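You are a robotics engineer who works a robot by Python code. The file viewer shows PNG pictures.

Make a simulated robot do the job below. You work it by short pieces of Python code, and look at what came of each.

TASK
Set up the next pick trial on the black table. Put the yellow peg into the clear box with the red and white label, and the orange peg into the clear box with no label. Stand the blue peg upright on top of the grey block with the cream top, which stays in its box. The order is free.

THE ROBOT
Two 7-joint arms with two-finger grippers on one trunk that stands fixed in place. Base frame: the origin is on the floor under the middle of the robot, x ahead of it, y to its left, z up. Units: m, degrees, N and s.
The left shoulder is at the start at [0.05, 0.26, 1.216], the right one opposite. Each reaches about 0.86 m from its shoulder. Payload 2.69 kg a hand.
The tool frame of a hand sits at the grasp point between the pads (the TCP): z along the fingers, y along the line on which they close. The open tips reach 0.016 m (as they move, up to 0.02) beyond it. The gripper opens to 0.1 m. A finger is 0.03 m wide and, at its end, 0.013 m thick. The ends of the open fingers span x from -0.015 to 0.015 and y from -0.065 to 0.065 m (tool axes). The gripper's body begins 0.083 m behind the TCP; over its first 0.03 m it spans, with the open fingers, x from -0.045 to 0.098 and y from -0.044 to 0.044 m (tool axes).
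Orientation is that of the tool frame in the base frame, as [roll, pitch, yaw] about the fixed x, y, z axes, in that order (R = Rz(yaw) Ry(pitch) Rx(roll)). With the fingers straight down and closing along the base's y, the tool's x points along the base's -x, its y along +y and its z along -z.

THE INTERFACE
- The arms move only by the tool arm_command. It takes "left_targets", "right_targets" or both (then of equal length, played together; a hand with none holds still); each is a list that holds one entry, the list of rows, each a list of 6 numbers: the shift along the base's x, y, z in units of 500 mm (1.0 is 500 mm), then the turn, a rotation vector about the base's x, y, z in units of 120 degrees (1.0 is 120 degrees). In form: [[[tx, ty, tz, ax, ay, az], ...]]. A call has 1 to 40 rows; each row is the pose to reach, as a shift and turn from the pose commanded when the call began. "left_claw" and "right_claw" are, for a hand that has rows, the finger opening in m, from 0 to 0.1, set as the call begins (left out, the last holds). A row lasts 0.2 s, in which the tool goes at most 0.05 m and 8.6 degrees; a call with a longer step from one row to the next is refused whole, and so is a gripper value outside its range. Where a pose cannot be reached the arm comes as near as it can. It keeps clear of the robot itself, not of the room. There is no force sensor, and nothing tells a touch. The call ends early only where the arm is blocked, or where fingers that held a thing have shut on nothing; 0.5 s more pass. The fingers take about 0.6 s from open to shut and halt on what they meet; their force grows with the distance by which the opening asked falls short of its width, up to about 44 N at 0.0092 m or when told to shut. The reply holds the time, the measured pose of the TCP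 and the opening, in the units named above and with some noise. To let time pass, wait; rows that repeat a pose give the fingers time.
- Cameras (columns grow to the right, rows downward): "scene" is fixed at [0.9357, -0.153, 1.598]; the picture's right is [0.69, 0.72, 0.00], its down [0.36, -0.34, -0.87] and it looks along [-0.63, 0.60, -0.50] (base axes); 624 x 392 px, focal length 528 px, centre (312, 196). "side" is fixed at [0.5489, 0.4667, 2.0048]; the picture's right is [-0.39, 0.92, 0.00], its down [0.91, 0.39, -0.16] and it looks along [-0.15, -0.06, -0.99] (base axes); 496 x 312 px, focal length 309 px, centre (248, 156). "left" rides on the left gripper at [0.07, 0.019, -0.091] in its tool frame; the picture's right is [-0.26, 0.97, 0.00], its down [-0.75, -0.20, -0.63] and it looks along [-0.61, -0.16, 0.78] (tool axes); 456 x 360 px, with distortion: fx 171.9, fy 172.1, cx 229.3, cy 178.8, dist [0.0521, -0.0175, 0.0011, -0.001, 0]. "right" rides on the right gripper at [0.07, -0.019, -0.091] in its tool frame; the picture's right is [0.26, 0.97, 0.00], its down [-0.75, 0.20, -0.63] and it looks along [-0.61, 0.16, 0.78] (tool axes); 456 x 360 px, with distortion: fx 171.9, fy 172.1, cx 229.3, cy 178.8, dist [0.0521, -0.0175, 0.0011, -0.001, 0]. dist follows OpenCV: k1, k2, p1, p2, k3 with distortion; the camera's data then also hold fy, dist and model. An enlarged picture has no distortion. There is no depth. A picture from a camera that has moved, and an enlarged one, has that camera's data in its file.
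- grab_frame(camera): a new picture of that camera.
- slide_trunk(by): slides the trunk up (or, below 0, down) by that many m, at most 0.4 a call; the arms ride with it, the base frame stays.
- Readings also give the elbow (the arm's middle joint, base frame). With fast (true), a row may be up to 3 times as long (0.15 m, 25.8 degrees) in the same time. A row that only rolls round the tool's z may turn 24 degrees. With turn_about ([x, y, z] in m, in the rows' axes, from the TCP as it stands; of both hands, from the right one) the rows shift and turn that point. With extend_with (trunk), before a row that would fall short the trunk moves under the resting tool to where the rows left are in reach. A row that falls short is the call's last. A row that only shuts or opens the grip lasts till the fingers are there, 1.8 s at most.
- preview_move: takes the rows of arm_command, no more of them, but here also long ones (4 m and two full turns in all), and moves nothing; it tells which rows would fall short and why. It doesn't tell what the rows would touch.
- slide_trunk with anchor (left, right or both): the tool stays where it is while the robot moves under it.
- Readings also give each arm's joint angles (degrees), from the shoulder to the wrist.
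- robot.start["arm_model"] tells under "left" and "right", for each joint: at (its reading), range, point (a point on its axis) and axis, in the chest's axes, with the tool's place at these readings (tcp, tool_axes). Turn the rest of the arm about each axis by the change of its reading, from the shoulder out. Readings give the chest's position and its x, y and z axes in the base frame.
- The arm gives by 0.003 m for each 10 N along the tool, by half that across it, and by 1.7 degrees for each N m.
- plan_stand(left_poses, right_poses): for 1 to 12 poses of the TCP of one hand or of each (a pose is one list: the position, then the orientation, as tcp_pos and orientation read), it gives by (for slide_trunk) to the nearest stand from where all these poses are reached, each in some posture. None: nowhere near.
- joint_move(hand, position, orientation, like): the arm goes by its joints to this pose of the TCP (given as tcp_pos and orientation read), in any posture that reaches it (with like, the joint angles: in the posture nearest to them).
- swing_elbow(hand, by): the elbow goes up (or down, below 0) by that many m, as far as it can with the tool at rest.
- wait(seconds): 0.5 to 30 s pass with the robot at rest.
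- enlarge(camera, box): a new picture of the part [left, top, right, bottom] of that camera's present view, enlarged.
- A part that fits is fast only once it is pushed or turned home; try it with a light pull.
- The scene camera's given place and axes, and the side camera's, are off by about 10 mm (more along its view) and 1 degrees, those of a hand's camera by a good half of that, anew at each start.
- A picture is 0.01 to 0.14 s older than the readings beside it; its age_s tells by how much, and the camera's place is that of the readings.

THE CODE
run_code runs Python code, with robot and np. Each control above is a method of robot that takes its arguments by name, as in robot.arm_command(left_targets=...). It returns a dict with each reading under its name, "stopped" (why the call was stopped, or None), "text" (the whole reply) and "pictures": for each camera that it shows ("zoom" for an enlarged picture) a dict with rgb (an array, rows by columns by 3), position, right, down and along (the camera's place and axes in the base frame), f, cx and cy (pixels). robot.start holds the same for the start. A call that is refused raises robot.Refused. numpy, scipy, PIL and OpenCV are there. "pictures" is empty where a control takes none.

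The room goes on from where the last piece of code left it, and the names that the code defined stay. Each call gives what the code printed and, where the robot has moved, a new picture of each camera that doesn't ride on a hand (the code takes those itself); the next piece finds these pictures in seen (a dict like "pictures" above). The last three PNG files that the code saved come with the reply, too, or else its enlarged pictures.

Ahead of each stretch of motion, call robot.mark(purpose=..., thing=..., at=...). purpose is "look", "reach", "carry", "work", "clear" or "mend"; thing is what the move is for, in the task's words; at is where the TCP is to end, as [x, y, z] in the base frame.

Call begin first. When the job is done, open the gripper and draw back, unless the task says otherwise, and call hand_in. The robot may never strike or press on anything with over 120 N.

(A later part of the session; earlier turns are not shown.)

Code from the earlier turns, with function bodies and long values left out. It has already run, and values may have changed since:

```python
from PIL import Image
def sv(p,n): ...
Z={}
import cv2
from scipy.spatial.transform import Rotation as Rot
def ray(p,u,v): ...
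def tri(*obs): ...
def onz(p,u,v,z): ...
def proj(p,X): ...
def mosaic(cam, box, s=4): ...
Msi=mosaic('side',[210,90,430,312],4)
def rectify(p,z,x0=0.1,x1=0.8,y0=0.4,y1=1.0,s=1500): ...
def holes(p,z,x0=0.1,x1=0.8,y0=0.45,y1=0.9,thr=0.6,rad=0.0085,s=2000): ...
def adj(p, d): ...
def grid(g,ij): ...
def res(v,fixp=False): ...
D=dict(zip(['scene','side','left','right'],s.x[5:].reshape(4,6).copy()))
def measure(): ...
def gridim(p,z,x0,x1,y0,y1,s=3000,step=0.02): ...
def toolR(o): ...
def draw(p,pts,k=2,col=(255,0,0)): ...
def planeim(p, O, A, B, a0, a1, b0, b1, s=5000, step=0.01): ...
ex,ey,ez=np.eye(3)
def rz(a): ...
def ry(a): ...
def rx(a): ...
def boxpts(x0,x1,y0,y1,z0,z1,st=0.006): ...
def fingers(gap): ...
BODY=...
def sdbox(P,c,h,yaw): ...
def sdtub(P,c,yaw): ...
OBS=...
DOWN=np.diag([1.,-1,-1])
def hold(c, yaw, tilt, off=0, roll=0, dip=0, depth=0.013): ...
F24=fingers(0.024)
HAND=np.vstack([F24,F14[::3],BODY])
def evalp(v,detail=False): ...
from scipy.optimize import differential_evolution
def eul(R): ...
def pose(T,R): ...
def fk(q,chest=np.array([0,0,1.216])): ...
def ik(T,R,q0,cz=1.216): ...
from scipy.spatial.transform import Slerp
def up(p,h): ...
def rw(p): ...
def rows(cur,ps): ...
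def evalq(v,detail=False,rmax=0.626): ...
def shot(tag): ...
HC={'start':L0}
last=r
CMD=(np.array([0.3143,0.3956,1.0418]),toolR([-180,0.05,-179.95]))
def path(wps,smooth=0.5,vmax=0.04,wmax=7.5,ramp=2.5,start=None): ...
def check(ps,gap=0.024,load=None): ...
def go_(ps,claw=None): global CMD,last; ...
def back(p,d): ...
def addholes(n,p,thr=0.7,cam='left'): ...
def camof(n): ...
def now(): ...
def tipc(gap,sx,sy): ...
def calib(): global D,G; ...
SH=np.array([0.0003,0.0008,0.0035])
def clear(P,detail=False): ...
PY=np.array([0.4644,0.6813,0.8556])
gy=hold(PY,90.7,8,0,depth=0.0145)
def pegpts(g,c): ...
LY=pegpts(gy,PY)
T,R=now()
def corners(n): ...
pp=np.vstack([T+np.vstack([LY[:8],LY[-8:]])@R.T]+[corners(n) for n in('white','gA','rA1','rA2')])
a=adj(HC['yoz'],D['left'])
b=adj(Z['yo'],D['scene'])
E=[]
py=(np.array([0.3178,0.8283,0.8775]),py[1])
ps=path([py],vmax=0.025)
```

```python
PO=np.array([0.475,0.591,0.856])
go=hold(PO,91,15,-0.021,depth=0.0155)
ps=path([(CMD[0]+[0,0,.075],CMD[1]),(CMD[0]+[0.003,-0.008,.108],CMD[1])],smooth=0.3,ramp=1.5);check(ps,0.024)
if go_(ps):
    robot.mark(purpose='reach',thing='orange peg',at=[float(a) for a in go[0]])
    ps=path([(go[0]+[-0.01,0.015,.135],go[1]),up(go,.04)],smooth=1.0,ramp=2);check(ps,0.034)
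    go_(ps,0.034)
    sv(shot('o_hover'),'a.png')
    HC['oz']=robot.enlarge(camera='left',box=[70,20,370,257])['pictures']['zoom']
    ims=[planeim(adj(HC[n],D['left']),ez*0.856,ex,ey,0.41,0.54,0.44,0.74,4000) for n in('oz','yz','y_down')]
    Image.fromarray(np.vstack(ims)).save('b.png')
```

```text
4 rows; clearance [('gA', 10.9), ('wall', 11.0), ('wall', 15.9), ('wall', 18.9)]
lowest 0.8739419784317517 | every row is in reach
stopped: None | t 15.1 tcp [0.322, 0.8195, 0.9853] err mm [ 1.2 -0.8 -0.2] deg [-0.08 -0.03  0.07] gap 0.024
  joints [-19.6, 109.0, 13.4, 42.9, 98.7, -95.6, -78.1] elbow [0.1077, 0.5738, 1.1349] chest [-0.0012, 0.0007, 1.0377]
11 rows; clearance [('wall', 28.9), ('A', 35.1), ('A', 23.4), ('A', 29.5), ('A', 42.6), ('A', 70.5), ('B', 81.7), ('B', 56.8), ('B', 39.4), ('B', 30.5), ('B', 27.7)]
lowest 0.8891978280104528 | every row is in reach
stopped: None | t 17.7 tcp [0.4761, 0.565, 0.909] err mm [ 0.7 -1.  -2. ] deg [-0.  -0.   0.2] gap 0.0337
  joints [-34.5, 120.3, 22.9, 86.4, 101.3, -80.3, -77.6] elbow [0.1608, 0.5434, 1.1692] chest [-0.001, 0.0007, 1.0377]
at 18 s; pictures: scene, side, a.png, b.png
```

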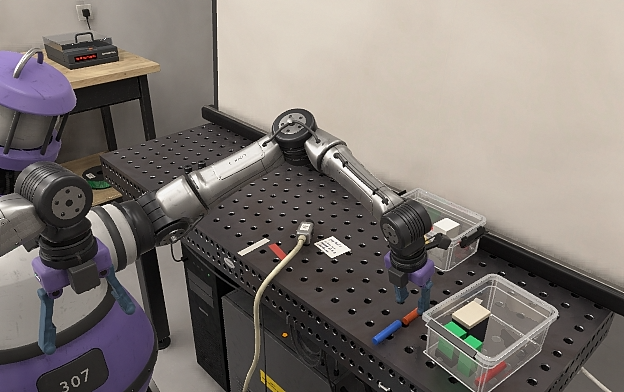

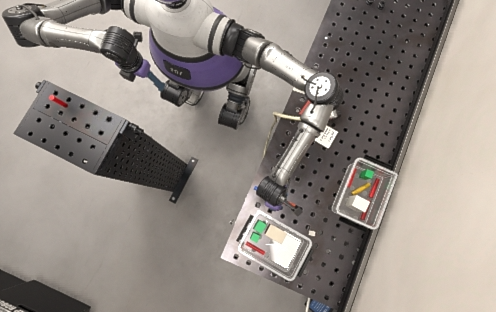

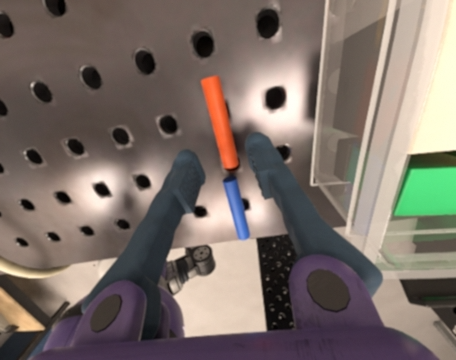

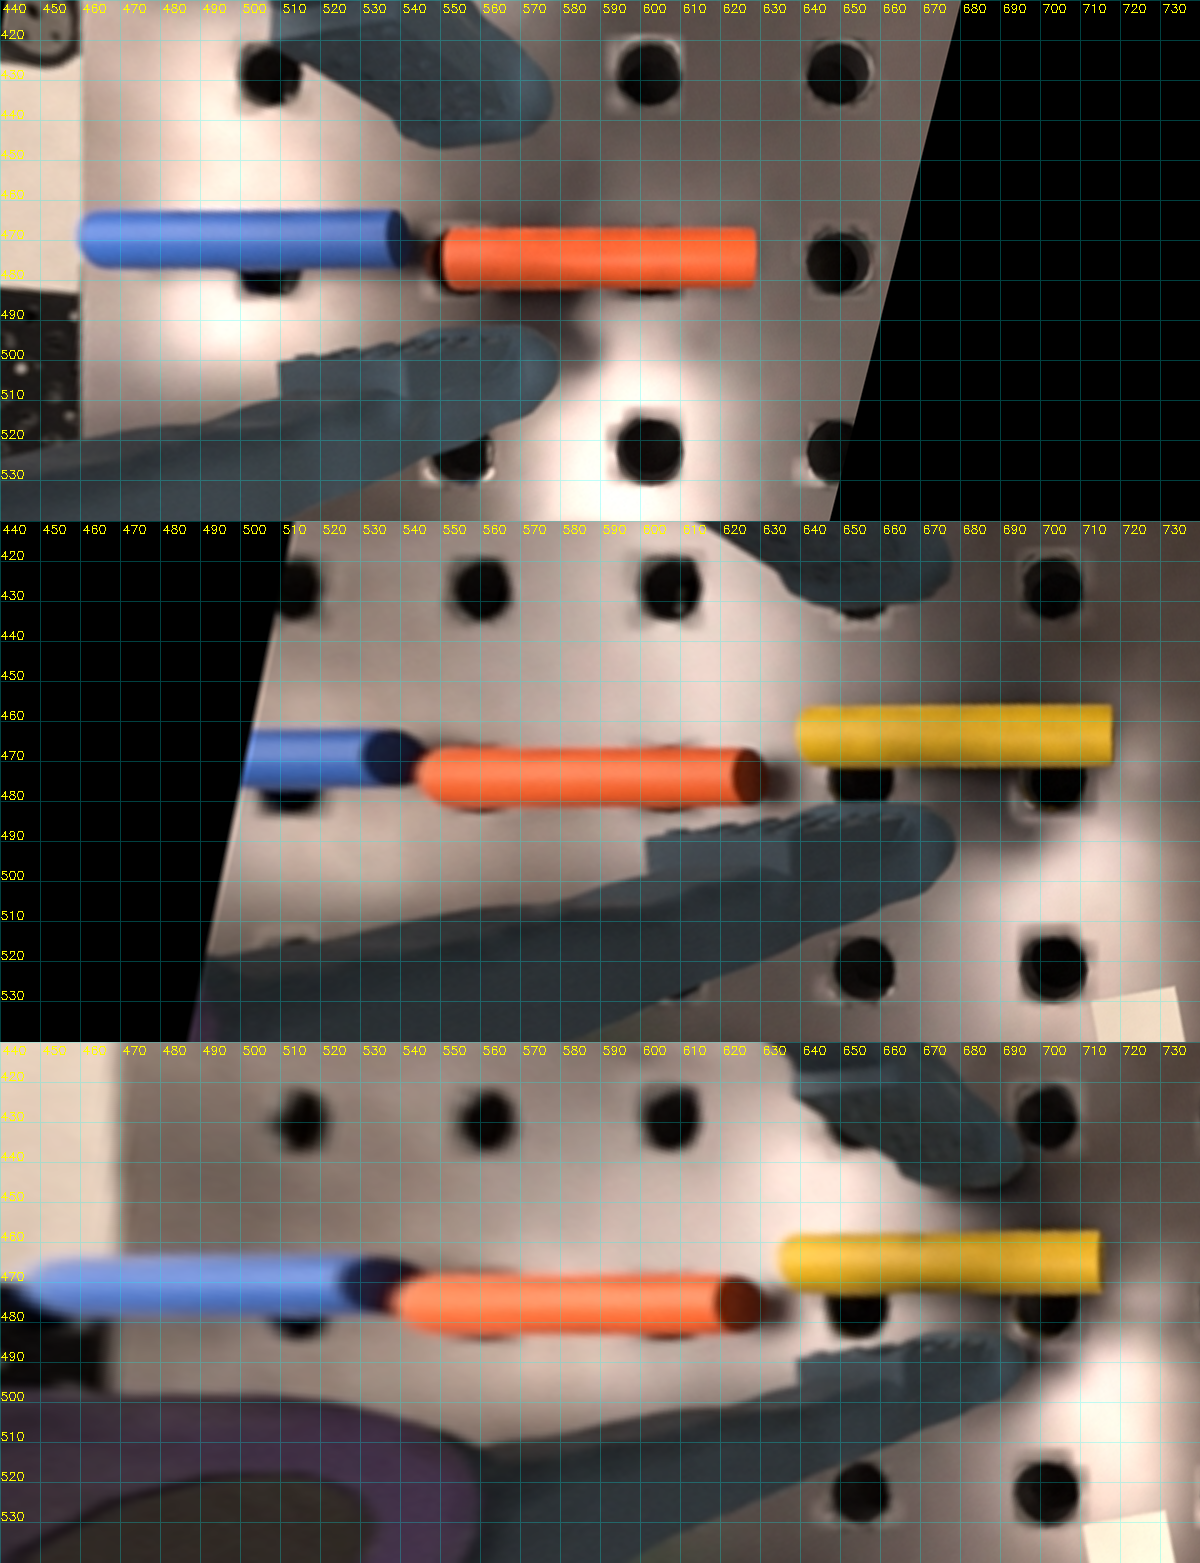

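```python
PO=np.array([0.4747,0.5903,0.856]);PB=np.array([0.4698,0.5015,0.856])
go=hold(PO,90,15,-0.0195,depth=0.016)
ps=path([go],vmax=0.02);check(ps,0.034)
if go_(ps):
    HC['od']=robot.enlarge(camera='left',box=[70,20,370,257])['pictures']['zoom'];sv(HC['od'],'a.png')
    go_([CMD],0.0)
    HC['og']=robot.enlarge(camera='left',box=[70,20,370,257])['pictures']['zoom'];sv(HC['og'],'b.png')
    Z['og']=robot.enlarge(camera='scene',box=[360,275,464,341])['pictures']['zoom'];sv(Z['og'],'c.png');Tog=now()
```

```text
5 rows; clearance [('B', 27.1), ('B', 24.7), ('B', 20.2), ('B', 20.5), ('B', 20.8)]
lowest 0.8496807909235969 | every row is in reach
stopped: None | t 18.8 tcp [0.4755, 0.5662, 0.871] err mm [ 0.8 -0.5 -0.5] deg [-0.2 -0.   0.2] gap 0.0337
  joints [-38.2, 119.2, 22.2, 87.8, 99.3, -75.6, -76.6] elbow [0.167, 0.5416, 1.156] chest [-0.0011, 0.0006, 1.0377]
stopped: None | t 19.6 tcp [0.4755, 0.5665, 0.8711] err mm [ 0.8 -0.2 -0.4] deg [-0.2 -0.   0.2] gap 0.0148
  joints [-38.3, 119.2, 22.1, 87.8, 99.2, -75.5, -76.5] elbow [0.1672, 0.5452, 1.156] chest [-0.0011, 0.0007, 1.0377]
at 20 s; pictures: scene, side, a.png, b.png, c.png
```

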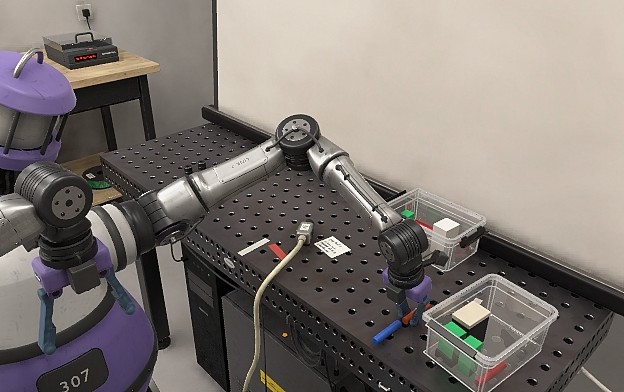

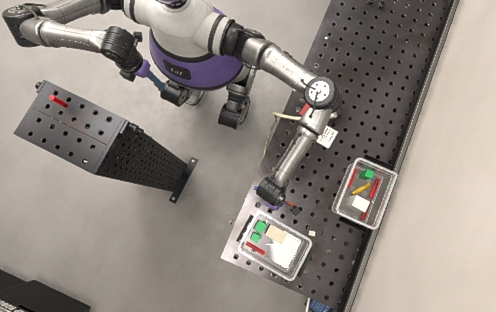

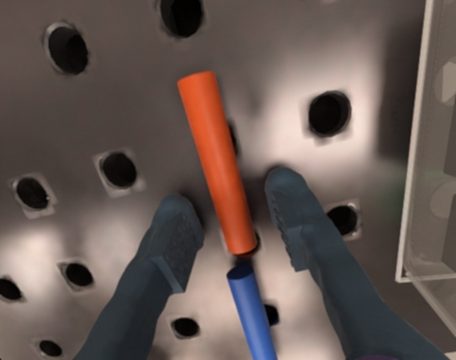

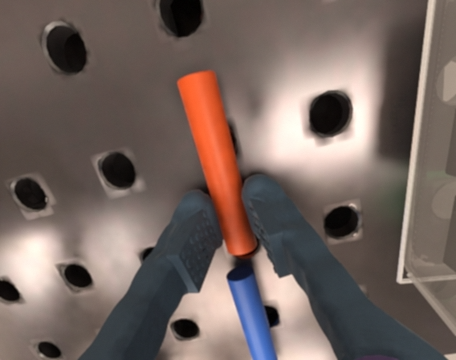

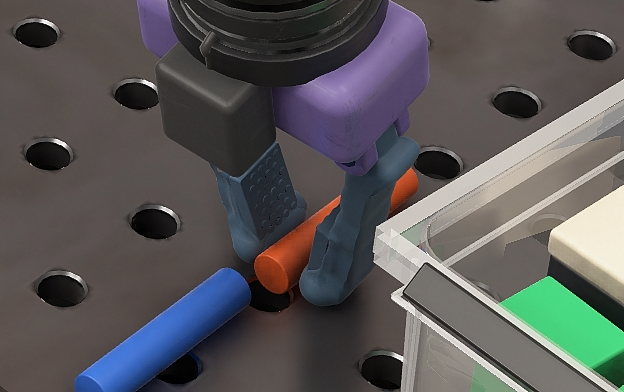

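```python
LO_=pegpts(go,PO-[0,0.001,0])
def po_of(v):
    R=rz(v[2])@ry(-v[3])@rx(v[4])@DOWN
    H=np.vstack([F24,LO_])@R.T
    return np.array([v[0],v[1],0.8555-H[:,2].min()]),R
def ev(v):
    T,R=po_of(v);return clear(T+np.vstack([HAND,LO_])@R.T)-2*max(0,rw((T,R))-0.626)
o=differential_evolution(lambda v:-ev(v),[(.62,.65),(.62,.66),(36,42),(15,23),(-8,8)],maxiter=60,popsize=8,seed=0,polish=False)
po=po_of(o.x);print(o.x,-o.fun,po[0],clear(po[0]+HAND@po[1].T,1),clear(po[0]+LO_@po[1].T,1))
hov=(po[0]+[-0.002,-0.001,.088],po[1])
ps=path([up(go,.135),(po[0]+[-0.012,-0.008,.122],po[1]),hov],smooth=0.7);check(ps,0.015,LO_)
ps2=path([po],vmax=0.025,start=hov);check(ps+ps2,0.024,LO_)
```

```text
[ 0.6339  0.6367 36.8091 20.1394  3.8409] 0.009196248174659395 [0.6339 0.6367 0.8796] [('cream', 9.2), ('B', 9.3), ('gB2', 27.7), ('rB', 27.9)] [('cream', 9.2), ('B', 9.4), ('rB', 48.0), ('latB2', 56.9)]
13 rows; clearance [('B', 20.7), ('B', 30.7), ('B', 41.1), ('B', 51.3), ('B', 51.6), ('B', 42.2), ('B', 37.6), ('B', 34.6), ('B', 35.5), ('B', 41.6), ('cream', 40.5), ('cream', 22.3), ('cream', 17.1)]
lowest 0.8592735482875451 | every row is in reach
19 rows; clearance [('B', 20.6), ('B', 29.6), ('B', 38.1), ('B', 46.9), ('B', 48.1), ('B', 39.9), ('B', 37.1), ('B', 34.6), ('B', 35.5), ('B', 39.5), ('cream', 40.5), ('cream', 22.3), ('cream', 17.1), ('cream', 11.8), ('cream', 8.7), ('cream', 8.1), ('cream', 8.7), ('cream', 9.1), ('cream', 9.2)]
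lowest 0.8555 | every row is in reach
at 20 s; pictures: scene, side
```

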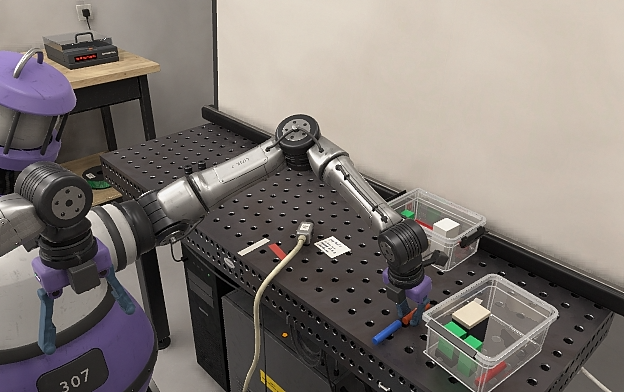

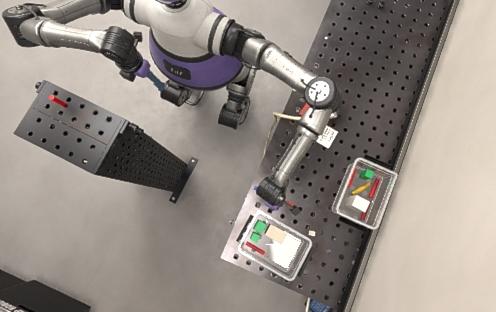

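```python
robot.mark(purpose='carry',thing='orange peg',at=[float(a) for a in po[0]])
go_(ps)
T,R=now();Too=now()
HC['ooz']=robot.enlarge(camera='left',box=[40,0,420,300])['pictures']['zoom']
Z['oo']=robot.enlarge(camera='scene',box=[410,240,580,392])['pictures']['zoom']
def rimpts(c,yaw): return np.array([np.array([c[0],c[1],0.942])+SH+rz(yaw)@p for t in np.linspace(-.8,.8,9) for p in([.069,.099*t,0],[-.069,.099*t,0],[.069*t,.099,0],[.069*t,-.099,0])])
pp=np.vstack([T+np.vstack([LO_[:8],LO_[-8:]])@R.T,rimpts((0.625,0.603),-5.5)]+[corners(n) for n in('cream','rB')])
Image.fromarray(draw(adj(HC['ooz'],D['left']),pp,2,(0,0,255))).save('b.png');Image.fromarray(draw(adj(Z['oo'],D['scene']),pp,2,(0,0,255))).save('c.png')
```

```text
stopped: None | t 22.7 tcp [0.6321, 0.6352, 0.9664] err mm [ 0.2 -0.5 -1.2] deg [ 0.16  0.04 -0.15] gap 0.0148
  joints [-63.5, 137.9, 42.4, 32.4, 113.7, -74.2, -158.7] elbow [0.2839, 0.4705, 1.1393] chest [-0.0011, 0.0007, 1.0377]
at 23 s; pictures: scene, side, b.png, c.png
```

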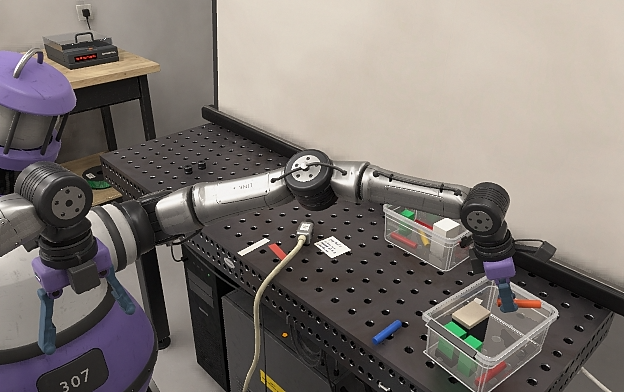

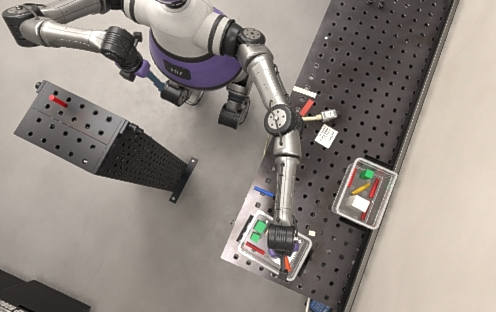

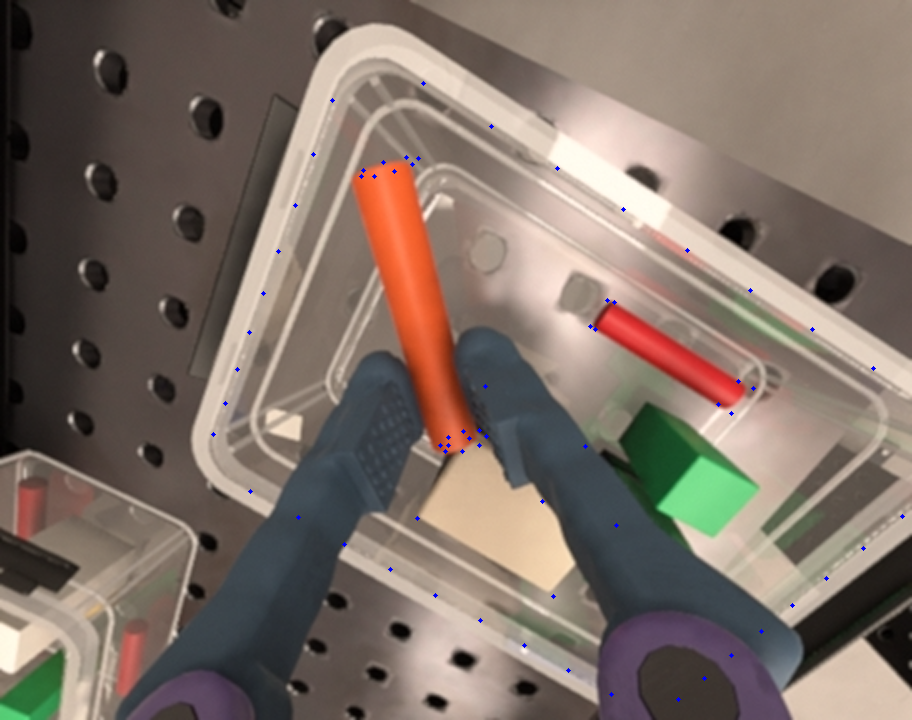

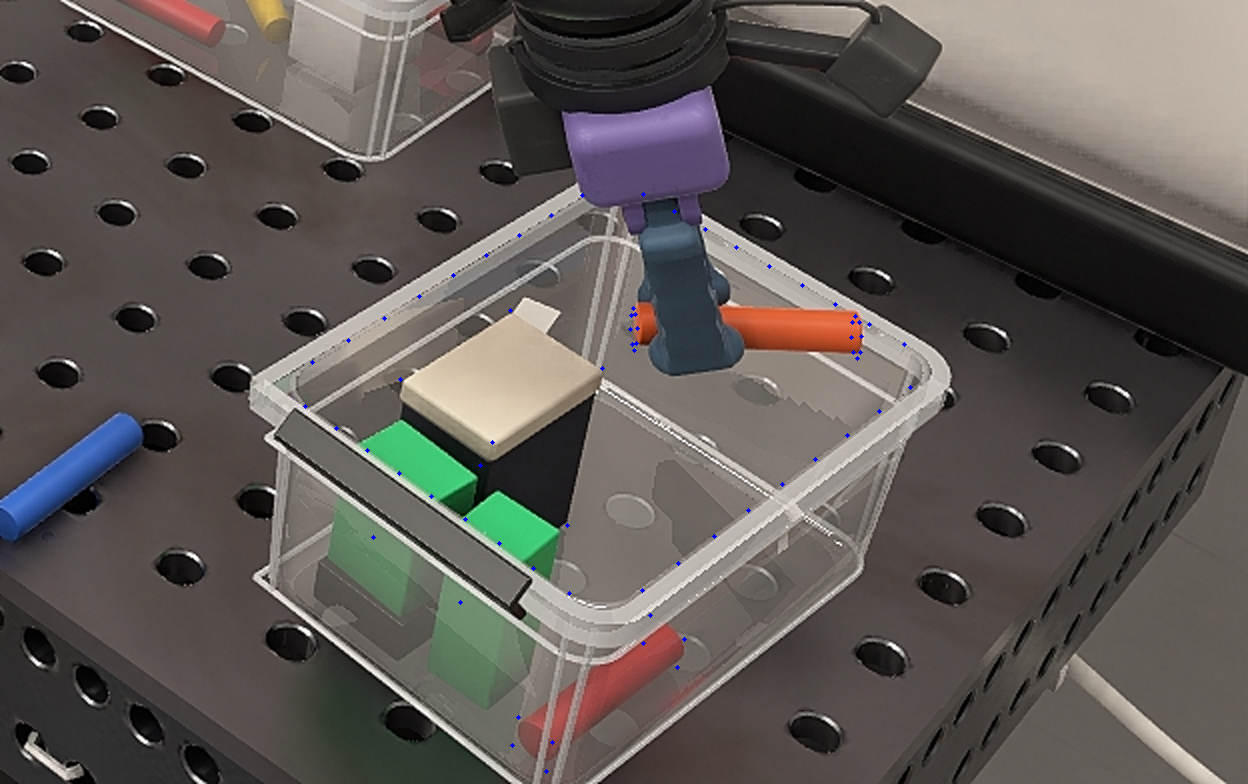

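```python
ps2=path([po],vmax=0.022);check(ps2,0.024,LO_)
im=planeim(adj(HC['ooz'],D['left']),ez*0.854,ex,ey,0.55,0.73,0.54,0.73,4000)
im2=planeim(adj(Msi,D['side']),ez*0.854,ex,ey,0.55,0.73,0.54,0.73,4000)
for X in po[0]+np.vstack([LO_,F24[F24[:,2]>0.005]])@po[1].T:
    for i in(im,im2): cv2.circle(i,(int((X[1]-.54)*4000),int((X[0]-.55)*4000)),1,(0,0,255),-1)
Image.fromarray(np.hstack([im,im2])).save('a.png')
q=np.array(last['left_joint angles'])
for T_,R_ in ps2:
    q,e=ik(T_,R_,q,1.0377);print(q.round(0),round(e,1),fk(q,np.array([0,0,1.0377]))[2][3])
```

```text
7 rows; clearance [('cream', 12.8), ('cream', 8.6), ('cream', 7.9), ('cream', 8.4), ('cream', 8.8), ('cream', 9.1), ('cream', 9.2)]
lowest 0.8555 | every row is in reach
[ -64.  138.   42.   33.  114.  -74. -158.] 0.0 [0.2834 0.4725 1.136 ]
[ -64.  137.   42.   34.  114.  -72. -157.] 0.0 [0.2823 0.4753 1.1323]
[ -65.  137.   39.   36.  116.  -70. -157.] 0.0 [0.2821 0.4771 1.1289]
[ -65.  137.   33.   37.  121.  -66. -157.] 0.0 [0.2842 0.475  1.1284]
[ -65.  139.   25.   38.  128.  -62. -157.] 0.0 [0.2888 0.4695 1.1291]
[ -65.  141.   19.   38.  135.  -59. -159.] 0.0 [0.2936 0.4633 1.1304]
[ -65.  142.   16.   38.  138.  -58. -160.] 0.0 [0.2959 0.4602 1.1311]
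at 23 s; pictures: scene, side, a.png
```

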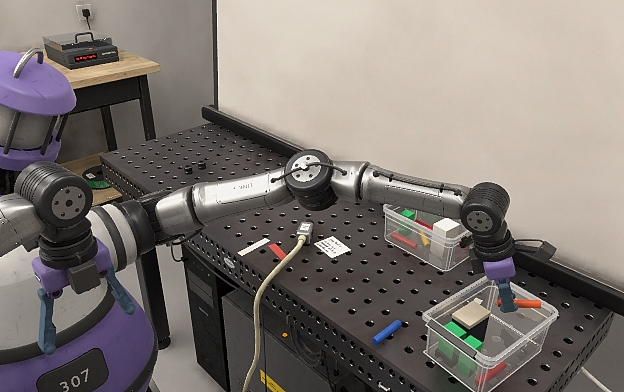

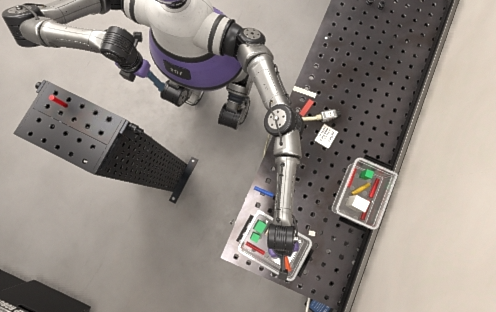

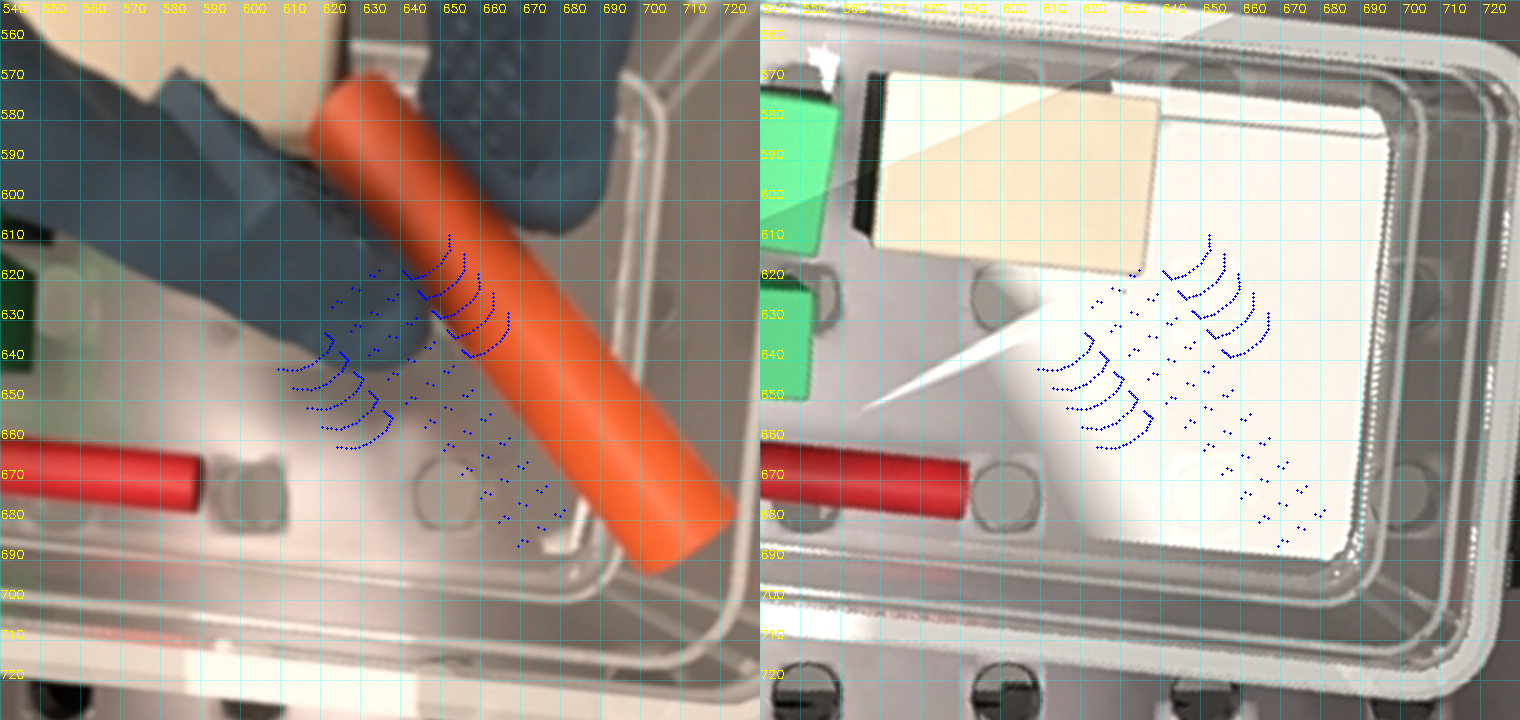

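```python
po=(po[0]+[-0.0005,0.0003,-0.001],po[1])
ps2=path([po],vmax=0.018)
if go_(ps2):
    sv(shot('o_in'),'a.png')
    if np.linalg.norm(now()[0]-po[0])<0.004:
        robot.mark(purpose='clear',thing='orange peg',at=[float(a) for a in po[0]+[-0.012,-0.008,.11]])
        go_([CMD],0.024)
    sv(shot('o_rel'),'b.png')
    sv(robot.enlarge(camera='scene',box=[410,250,580,392])['pictures']['zoom'],'c.png')
```

```text
stopped: None | t 24.6 tcp [0.6337, 0.6368, 0.8777] err mm [ 0.3 -0.2 -0.9] deg [ 0.16  0.04 -0.15] gap 0.0148
  joints [-66.3, 138.8, 25.9, 38.8, 127.8, -60.3, -156.8] elbow [0.2901, 0.4706, 1.122] chest [-0.0011, 0.0007, 1.0375]
stopped: None | t 25.4 tcp [0.6338, 0.6366, 0.8779] err mm [ 0.4 -0.4 -0.7] deg [ 0.01 -0.07 -0.12] gap 0.024
  joints [-66.3, 138.7, 26.0, 38.8, 127.7, -60.4, -156.8] elbow [0.2901, 0.4706, 1.122] chest [-0.0011, 0.0007, 1.0375]
at 25 s; pictures: scene, side, a.png, b.png, c.png
```

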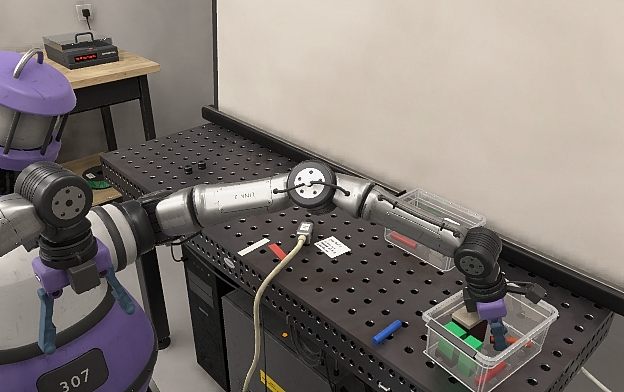

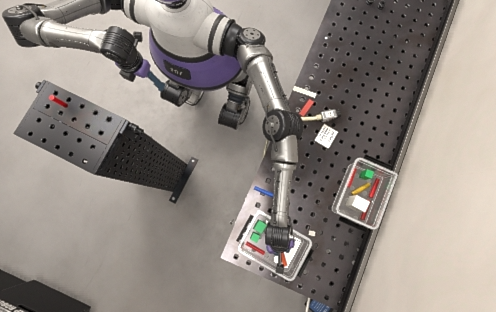

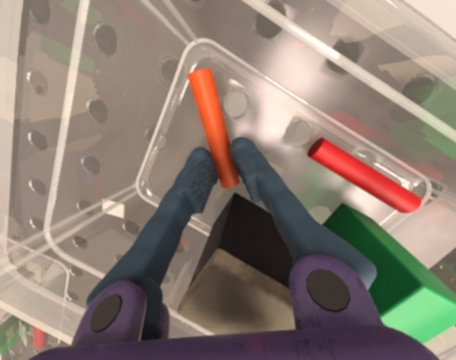

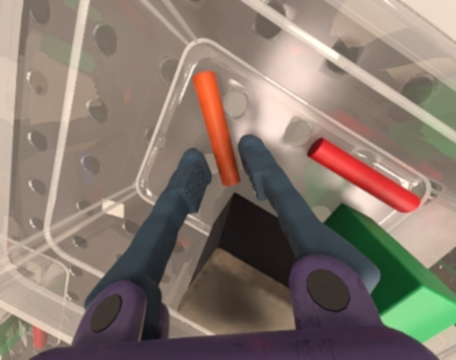

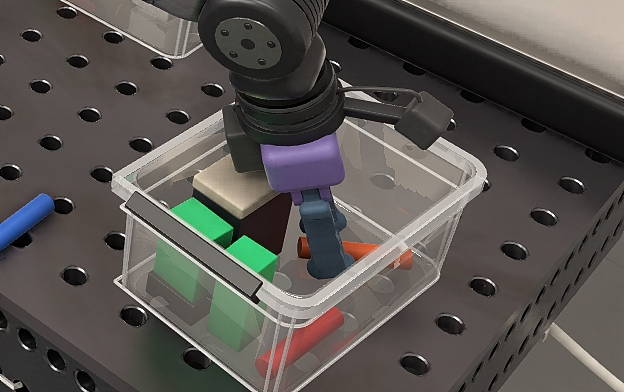

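```python
gb=hold(PB,90,0,0.012,depth=0.0135)
ps=path([(CMD[0]+[-0.001,-0.001,.07],CMD[1]),(CMD[0]+[-0.012,-0.008,.107],CMD[1])],smooth=0.3,vmax=0.028,ramp=1.5);check(ps,0.024)
ps3=path([(np.array([0.475,0.52,1.003]),gb[1]),up(gb,.035)],smooth=0.9,ramp=2,start=ps[-1]);check(ps+ps3,0.034)
if go_(ps):
    robot.mark(purpose='reach',thing='blue peg',at=[float(a) for a in gb[0]])
    go_(ps3,0.034)
    HC['bz']=robot.enlarge(camera='left',box=[70,20,370,257])['pictures']['zoom'];sv(HC['bz'],'a.png')
    Image.fromarray(planeim(adj(HC['bz'],D['left']),ez*0.856,ex,ey,0.41,0.54,0.44,0.64,4000)).save('b.png')
    Z['B2']=robot.enlarge(camera='side',box=[215,200,345,285])['pictures']['zoom'];sv(Z['B2'],'c.png')
```

```text
6 rows; clearance [('cream', 13.1), ('cream', 14.9), ('cream', 16.1), ('cream', 19.6), ('cream', 31.2), ('cream', 36.9)]
lowest 0.8660764220080157 | every row is in reach
18 rows; clearance [('cream', 14.3), ('cream', 17.3), ('cream', 19.7), ('cream', 22.7), ('cream', 32.3), ('cream', 37.4), ('cream', 36.4), ('B', 28.0), ('B', 23.4), ('B', 25.8), ('B', 29.9), ('B', 30.8), ('B', 33.8), ('B', 39.6), ('B', 37.3), ('B', 34.5), ('B', 32.3), ('B', 31.6)]
lowest 0.8652640778239215 | every row is in reach
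stopped: None | t 27.2 tcp [0.621, 0.6288, 0.9846] err mm [-0.4 -0.2 -1. ] deg [ 0.08 -0.02 -0.19] gap 0.024
  joints [-55.0, 139.4, 26.5, 39.0, 124.6, -71.4, -157.8] elbow [0.2708, 0.4658, 1.1659] chest [-0.0011, 0.0007, 1.0375]
stopped: None | t 30.0 tcp [0.4694, 0.5131, 0.9033] err mm [-0.4 -0.4 -1.2] deg [ 0.   0.1 -0.2] gap 0.0341
  joints [-29.0, 126.0, 11.2, 87.9, 123.8, -71.5, -85.0] elbow [0.1644, 0.5254, 1.2013] chest [-0.0011, 0.0008, 1.0383]
at 30 s; pictures: scene, side, a.png, b.png, c.png
```

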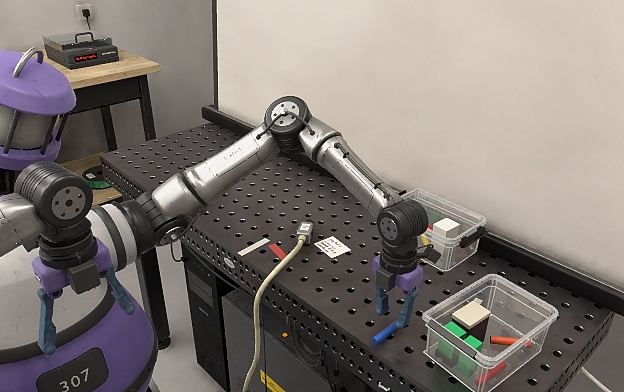

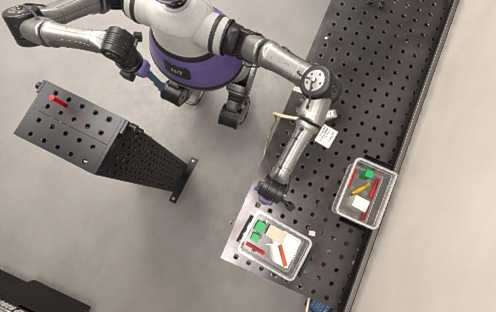

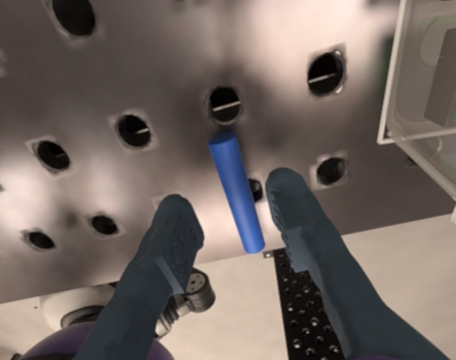

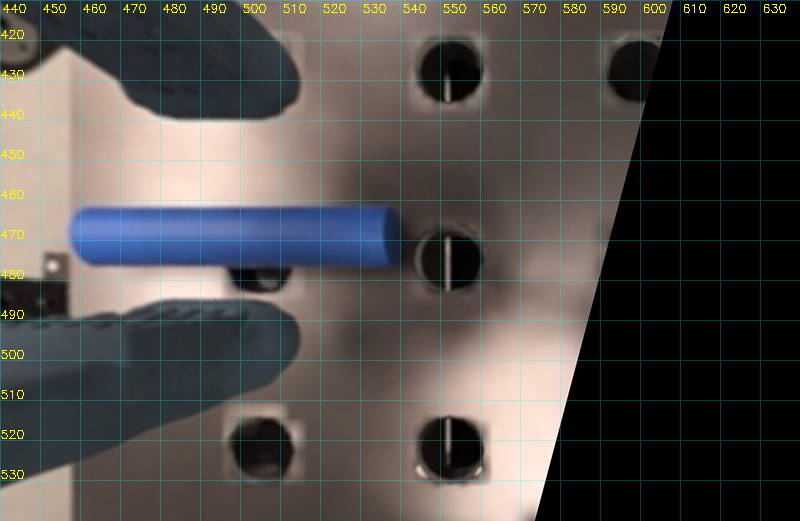

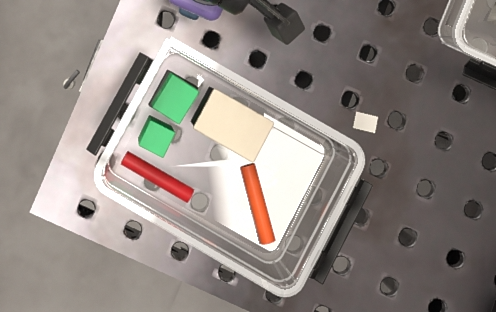

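```python
PB=np.array([0.4705,0.5005,0.856])
gb=hold(PB,90.1,0,0.013,depth=0.0135)
ps=path([gb],vmax=0.02)
if go_(ps):
    HC['bd']=robot.enlarge(camera='left',box=[130,80,330,238])['pictures']['zoom']
    go_([CMD],0.0)
    HC['bg']=robot.enlarge(camera='left',box=[130,80,330,238])['pictures']['zoom'];Image.fromarray(np.hstack([HC['bd']['rgb'],HC['bg']['rgb']])).save('a.png')
    Z['bg']=robot.enlarge(camera='scene',box=[340,290,444,356])['pictures']['zoom'];sv(Z['bg'],'c.png');Tbg=now()
LB=pegpts(gb,PB)
CT=np.array([0.5905,0.5945,0.9285])
pb=hold(CT+[0,0,0.038],30,0,0.013,dip=-90,depth=0.013)
mid=Slerp([0,1],Rot.from_matrix([gb[1],pb[1]]))
ps=path([up(gb,.04),(np.array([0.485,0.525,1.0]),mid(0.4).as_matrix()),(pb[0]+[-0.025,-0.014,.048],pb[1]),up(pb,.015)],smooth=0.8);check(ps,0.015,LB)
q=np.array(last['left_joint angles'])
for T_,R_ in ps+[pb[:2]]:
    q,e=ik(T_,R_,q,1.0377);print(q.round(0),round(e,1),fk(q,np.array([0,0,1.0377]))[2][3],T_)
print(clear(pb[0]+np.vstack([fingers(.05),BODY])@pb[1].T,1))
```

```text
stopped: None | t 31.0 tcp [0.4696, 0.5135, 0.8694] err mm [-0.9  0.  -0.1] deg [ 0.1 -0.  -0.3] gap 0.0334
  joints [-33.0, 125.0, 11.5, 88.7, 122.1, -67.4, -84.1] elbow [0.1688, 0.529, 1.1892] chest [-0.0014, 0.0006, 1.0384]
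stopped: None | t 32.0 tcp [0.4693, 0.5139, 0.8687] err mm [-1.2  0.4 -0.8] deg [ 0.  -0.   0.1] gap 0.0147
  joints [-33.0, 125.0, 11.4, 88.9, 122.0, -67.2, -83.7] elbow [0.1688, 0.529, 1.1892] chest [-0.0011, 0.0007, 1.0383]
18 rows; clearance [('B', 24.4), ('B', 34.2), ('B', 38.6), ('B', 39.1), ('B', 39.2), ('B', 42.7), ('B', 47.0), ('B', 48.6), ('B', 44.3), ('B', 35.1), ('B', 26.6), ('B', 21.1), ('B', 18.6), ('B', 20.8), ('B', 24.1), ('B', 21.1), ('cream', 20.4), ('cream', 15.0)]
lowest 0.8588659492052183 | every row is in reach
[-32. 125.  11.  89. 122. -68. -84.] 0.0 [0.1681 0.5271 1.1925] [0.4707 0.5136 0.8801]
[-28. 126.  11.  90. 121. -70. -84.] 0.0 [0.1603 0.5239 1.2034] [0.4715 0.5143 0.9059]
[-23. 128.   9.  93. 116. -69. -83.] 0.0 [0.1493 0.5184 1.2184] [0.474  0.5163 0.9306]
[-20. 129.   8.  97. 111. -67. -82.] 0.0 [0.14   0.5134 1.23  ] [0.4764 0.5182 0.9466]
[-16. 131.   6. 100. 106. -65. -80.] 0.0 [0.1308 0.5083 1.2404] [0.4789 0.5202 0.962 ]
[-14. 132.   5. 103. 100. -63. -79.] 0.0 [0.1216 0.5033 1.2497] [0.4815 0.5222 0.9773]
[-11. 133.   3. 107.  94. -60. -77.] 0.0 [0.1135 0.4987 1.2574] [0.4847 0.5246 0.9909]
[-10. 134.   2. 109.  86. -58. -74.] 0.0 [0.1086 0.4955 1.2622] [0.4899 0.5285 1.    ]
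[ -9. 135.   0. 112.  77. -56. -71.] 0.0 [0.107  0.4948 1.2633] [0.4971 0.5336 1.0046]
[ -9. 134.  -1. 114.  67. -54. -67.] 0.0 [0.1069 0.4972 1.2608] [0.5049 0.5391 1.0079]
[-10. 133.  -2. 115.  56. -54. -63.] 0.0 [0.1071 0.5029 1.2546] [0.5127 0.5446 1.011 ]
[-10. 131.  -3. 117.  44. -55. -60.] 0.0 [0.1075 0.5109 1.2451] [0.5206 0.5502 1.0141]
[-11. 128.  -4. 117.  33. -56. -57.] 0.0 [0.1079 0.5203 1.2331] [0.5284 0.5557 1.0173]
[-12. 125.  -5. 117.  22. -56. -56.] 0.0 [0.1081 0.53   1.2194] [0.5363 0.5613 1.0203]
[-13. 122.  -6. 116.  11. -57. -54.] 0.0 [0.1089 0.5395 1.2041] [0.5447 0.5672 1.0227]
[-18. 119.  -5. 112.  -2. -57. -52.] 0.0 [0.1185 0.549  1.1828] [0.5603 0.5771 1.0155]
[-25. 118.  -1. 108.  -6. -56. -49.] 0.0 [0.1342 0.5507 1.1707] [0.5747 0.5854 1.    ]
[-27. 118.   0. 107.  -8. -56. -48.] 0.0 [0.1396 0.5507 1.1672] [0.5792 0.588  0.9945]
[-30. 118.   2. 106.  -9. -57. -47.] 0.0 [0.1452 0.552  1.16  ] [0.5792 0.588  0.9795]
[('B', 15.3), ('latB', 25.8), ('cream', 38.0), ('gB1', 44.4)]
at 32 s; pictures: scene, side, a.png, c.png
```

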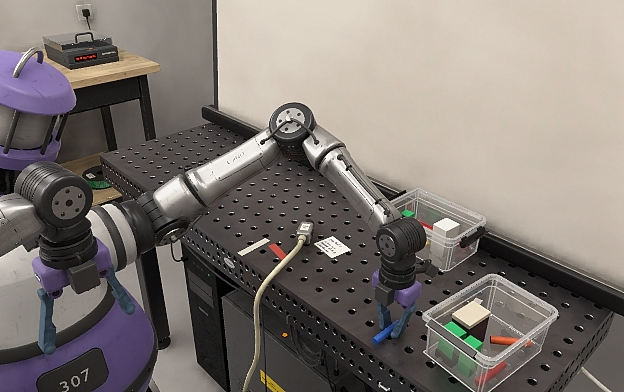

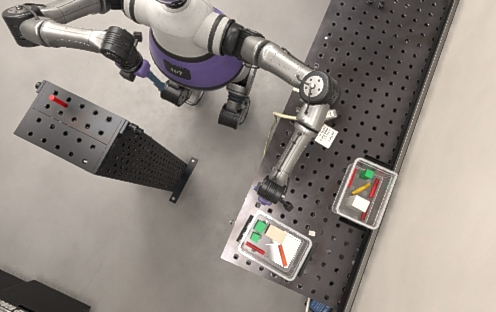

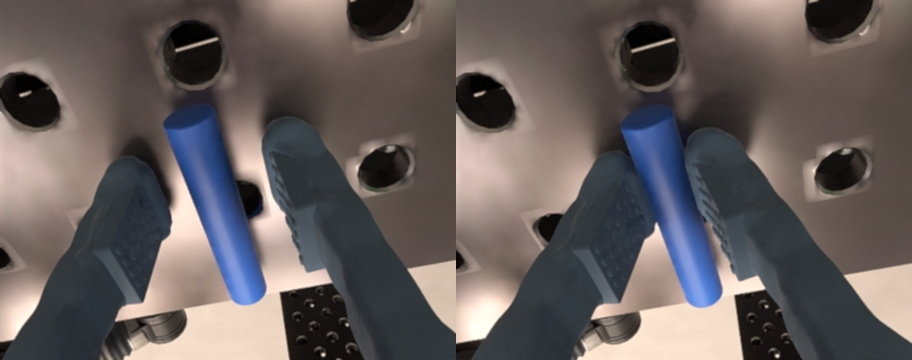

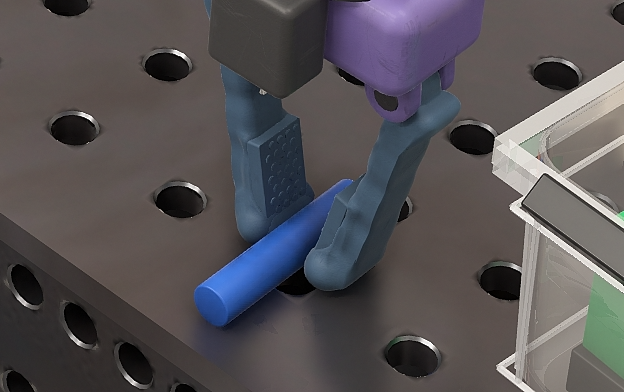

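```python
robot.mark(purpose='carry',thing='blue peg',at=[float(a) for a in pb[0]])
ps=path([up(gb,.04),(np.array([0.482,0.523,1.012]),mid(0.4).as_matrix()),(pb[0]+[-0.022,-0.012,.055],pb[1]),up(pb,.014)],smooth=0.8);check(ps,0.015,LB)
go_(ps)
T,R=now();Tbo=now()
HC['bo']=robot.enlarge(camera='left',box=[150,110,330,252])['pictures']['zoom']
Z['bo']=robot.enlarge(camera='scene',box=[400,235,545,335])['pictures']['zoom']
Z['bos']=robot.enlarge(camera='side',box=[235,208,318,260])['pictures']['zoom']
pp=np.vstack([T+np.vstack([LB[:8],LB[-8:]])@R.T,corners('cream')[1::2],[CT]])
Image.fromarray(draw(adj(HC['bo'],D['left']),pp,2)).save('a.png');Image.fromarray(draw(adj(Z['bo'],D['scene']),pp,2)).save('b.png');Image.fromarray(draw(adj(Z['bos'],D['side']),pp,2)).save('c.png')
```

```text
18 rows; clearance [('B', 24.4), ('B', 34.5), ('B', 39.7), ('B', 40.8), ('B', 42.9), ('B', 49.7), ('B', 56.1), ('B', 59.1), ('B', 51.0), ('B', 40.9), ('B', 33.1), ('B', 28.5), ('B', 26.9), ('B', 29.3), ('B', 32.0), ('B', 25.3), ('cream', 20.3), ('cream', 14.0)]
lowest 0.8589642449412288 | every row is in reach
stopped: None | t 36.1 tcp [0.5798, 0.5864, 0.9924] err mm [ 0.6 -1.6 -1.1] deg [-0.2   0.01  0.1 ] gap 0.0147
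  joints [-27.6, 115.3, 2.8, 106.8, -7.6, -56.0, -51.4] elbow [0.1346, 0.5562, 1.1529] chest [-0.0011, 0.0007, 1.0376]
at 36 s; pictures: scene, side, a.png, b.png, c.png
```

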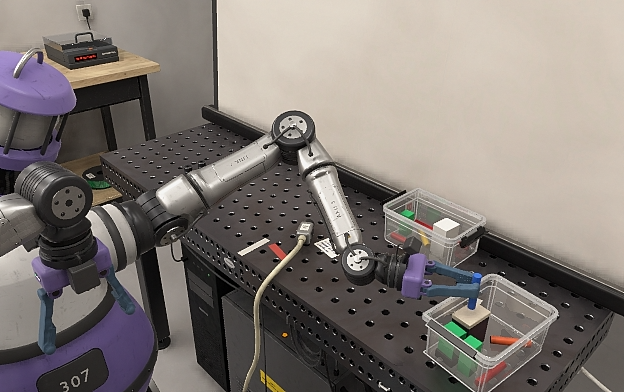

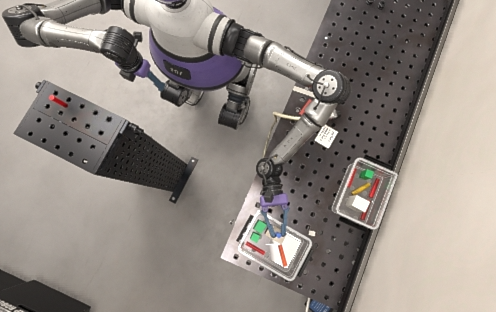

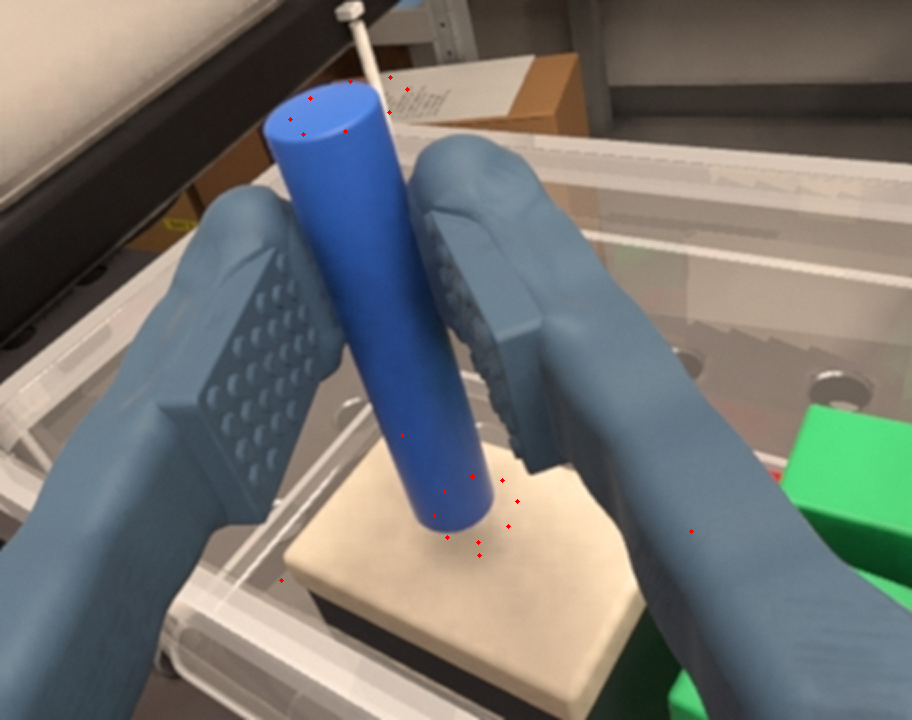

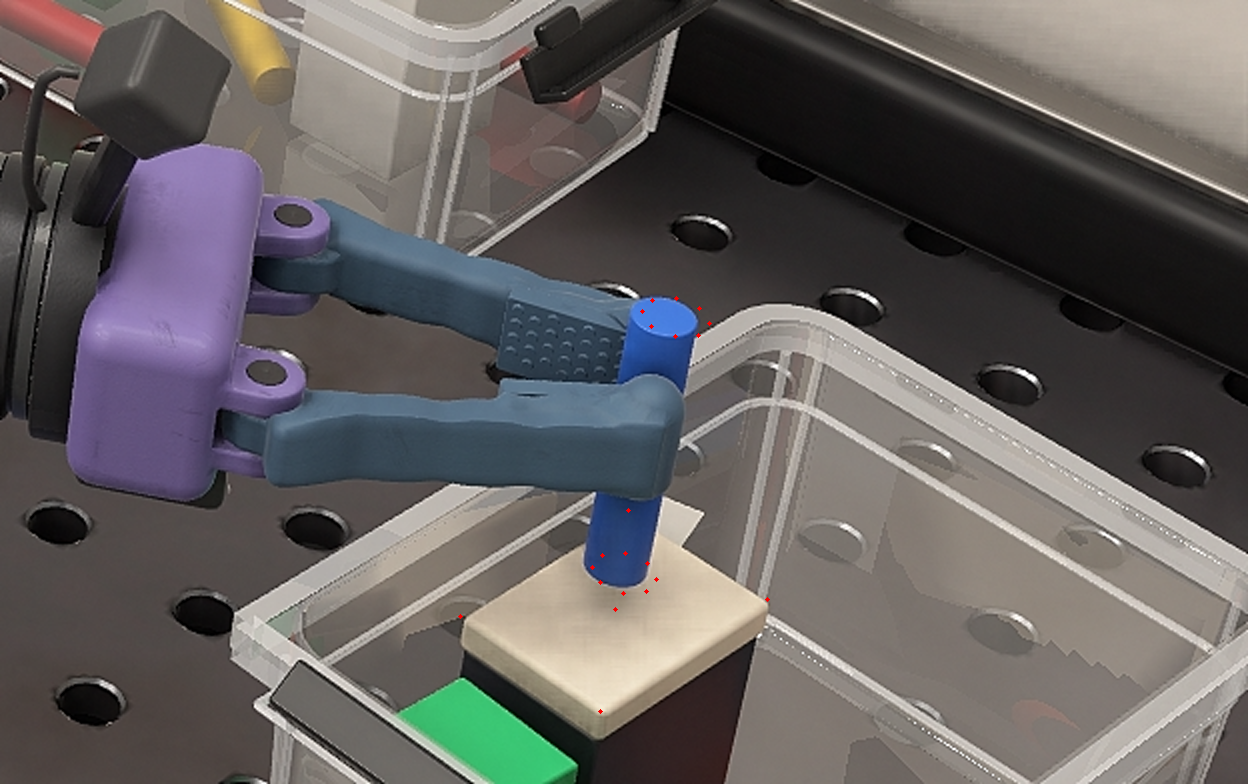

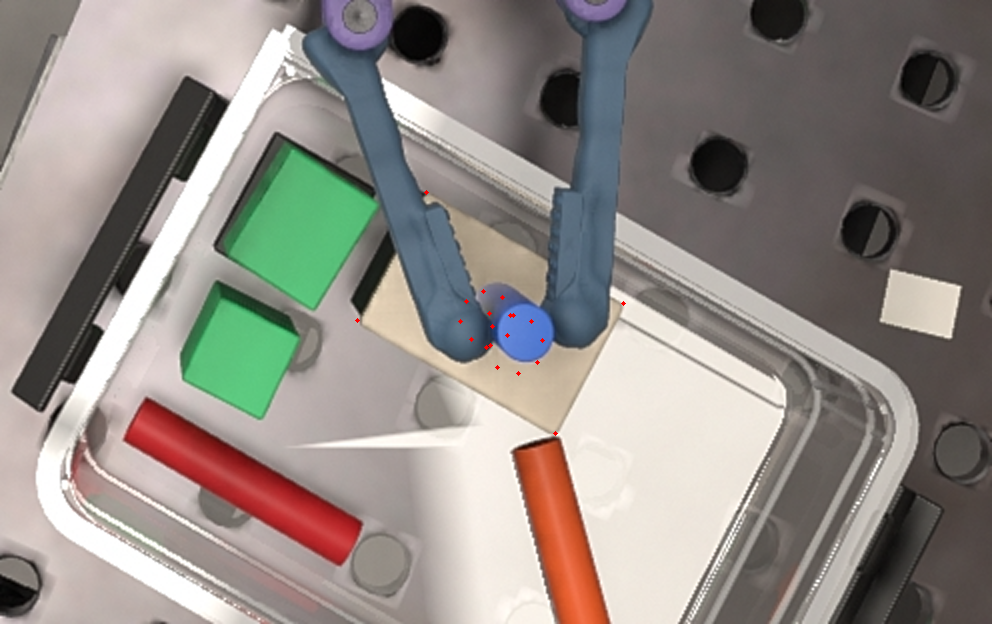

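```python
a=adj(Z['bo'],D['scene']);b=adj(Z['bos'],D['side']);c=adj(HC['bo'],D['left'])
Q={}
for n,u,v in [('top',(663,318),(525,332)),('bot',(616,565),(503,309)),('c++',(768,606),(556,432)),('c+-',(601,716),(361,322))]:
    Q[n],e=tri((a,u[0]/2,u[1]/2),(b,v[0]/2,v[1]/2));print(n,Q[n],e)
d=Q['top']-Q['bot'];print(d,np.degrees(np.arctan(d[:2]/d[2])))
# hand camera: block edge length gives its distance
for z in (0.925,0.928,0.931):
    p1=onz(c,284/2,560/2,z);p2=onz(c,578/2,707/2,z);print(z,p1,p2,np.linalg.norm(p1-p2))
z6=robot.enlarge(camera='scene',box=[425,268,529,334])['pictures']['zoom']
circ=lambda C:[C+0.0072*np.array([np.cos(t),np.sin(t),0]) for t in np.arange(0,6.28,0.4)]
Image.fromarray(draw(adj(z6,D['scene']),circ(Q['top'])+circ(Q['bot']),2)).save('a.png')
```

```text
top [0.5877 0.595  1.0142] [0.0, 0.0]
bot [0.5874 0.5964 0.9393] [0.0001, 0.0001]
c++ [0.6135 0.6249 0.9263] [0.0003, 0.0003]
c+- [0.6072 0.562  0.9265] [0.0001, 0.0001]
[ 0.0003 -0.0014  0.0749] [ 0.2178 -1.1034]
0.925 [0.5787 0.6339 0.925 ] [0.5716 0.5688 0.925 ] 0.06554444944030902
0.928 [0.5772 0.6316 0.928 ] [0.5703 0.5679 0.928 ] 0.06406960729167405
0.931 [0.5757 0.6292 0.931 ] [0.5689 0.5669 0.931 ] 0.06259476514303909
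at 36 s; pictures: a.png
```

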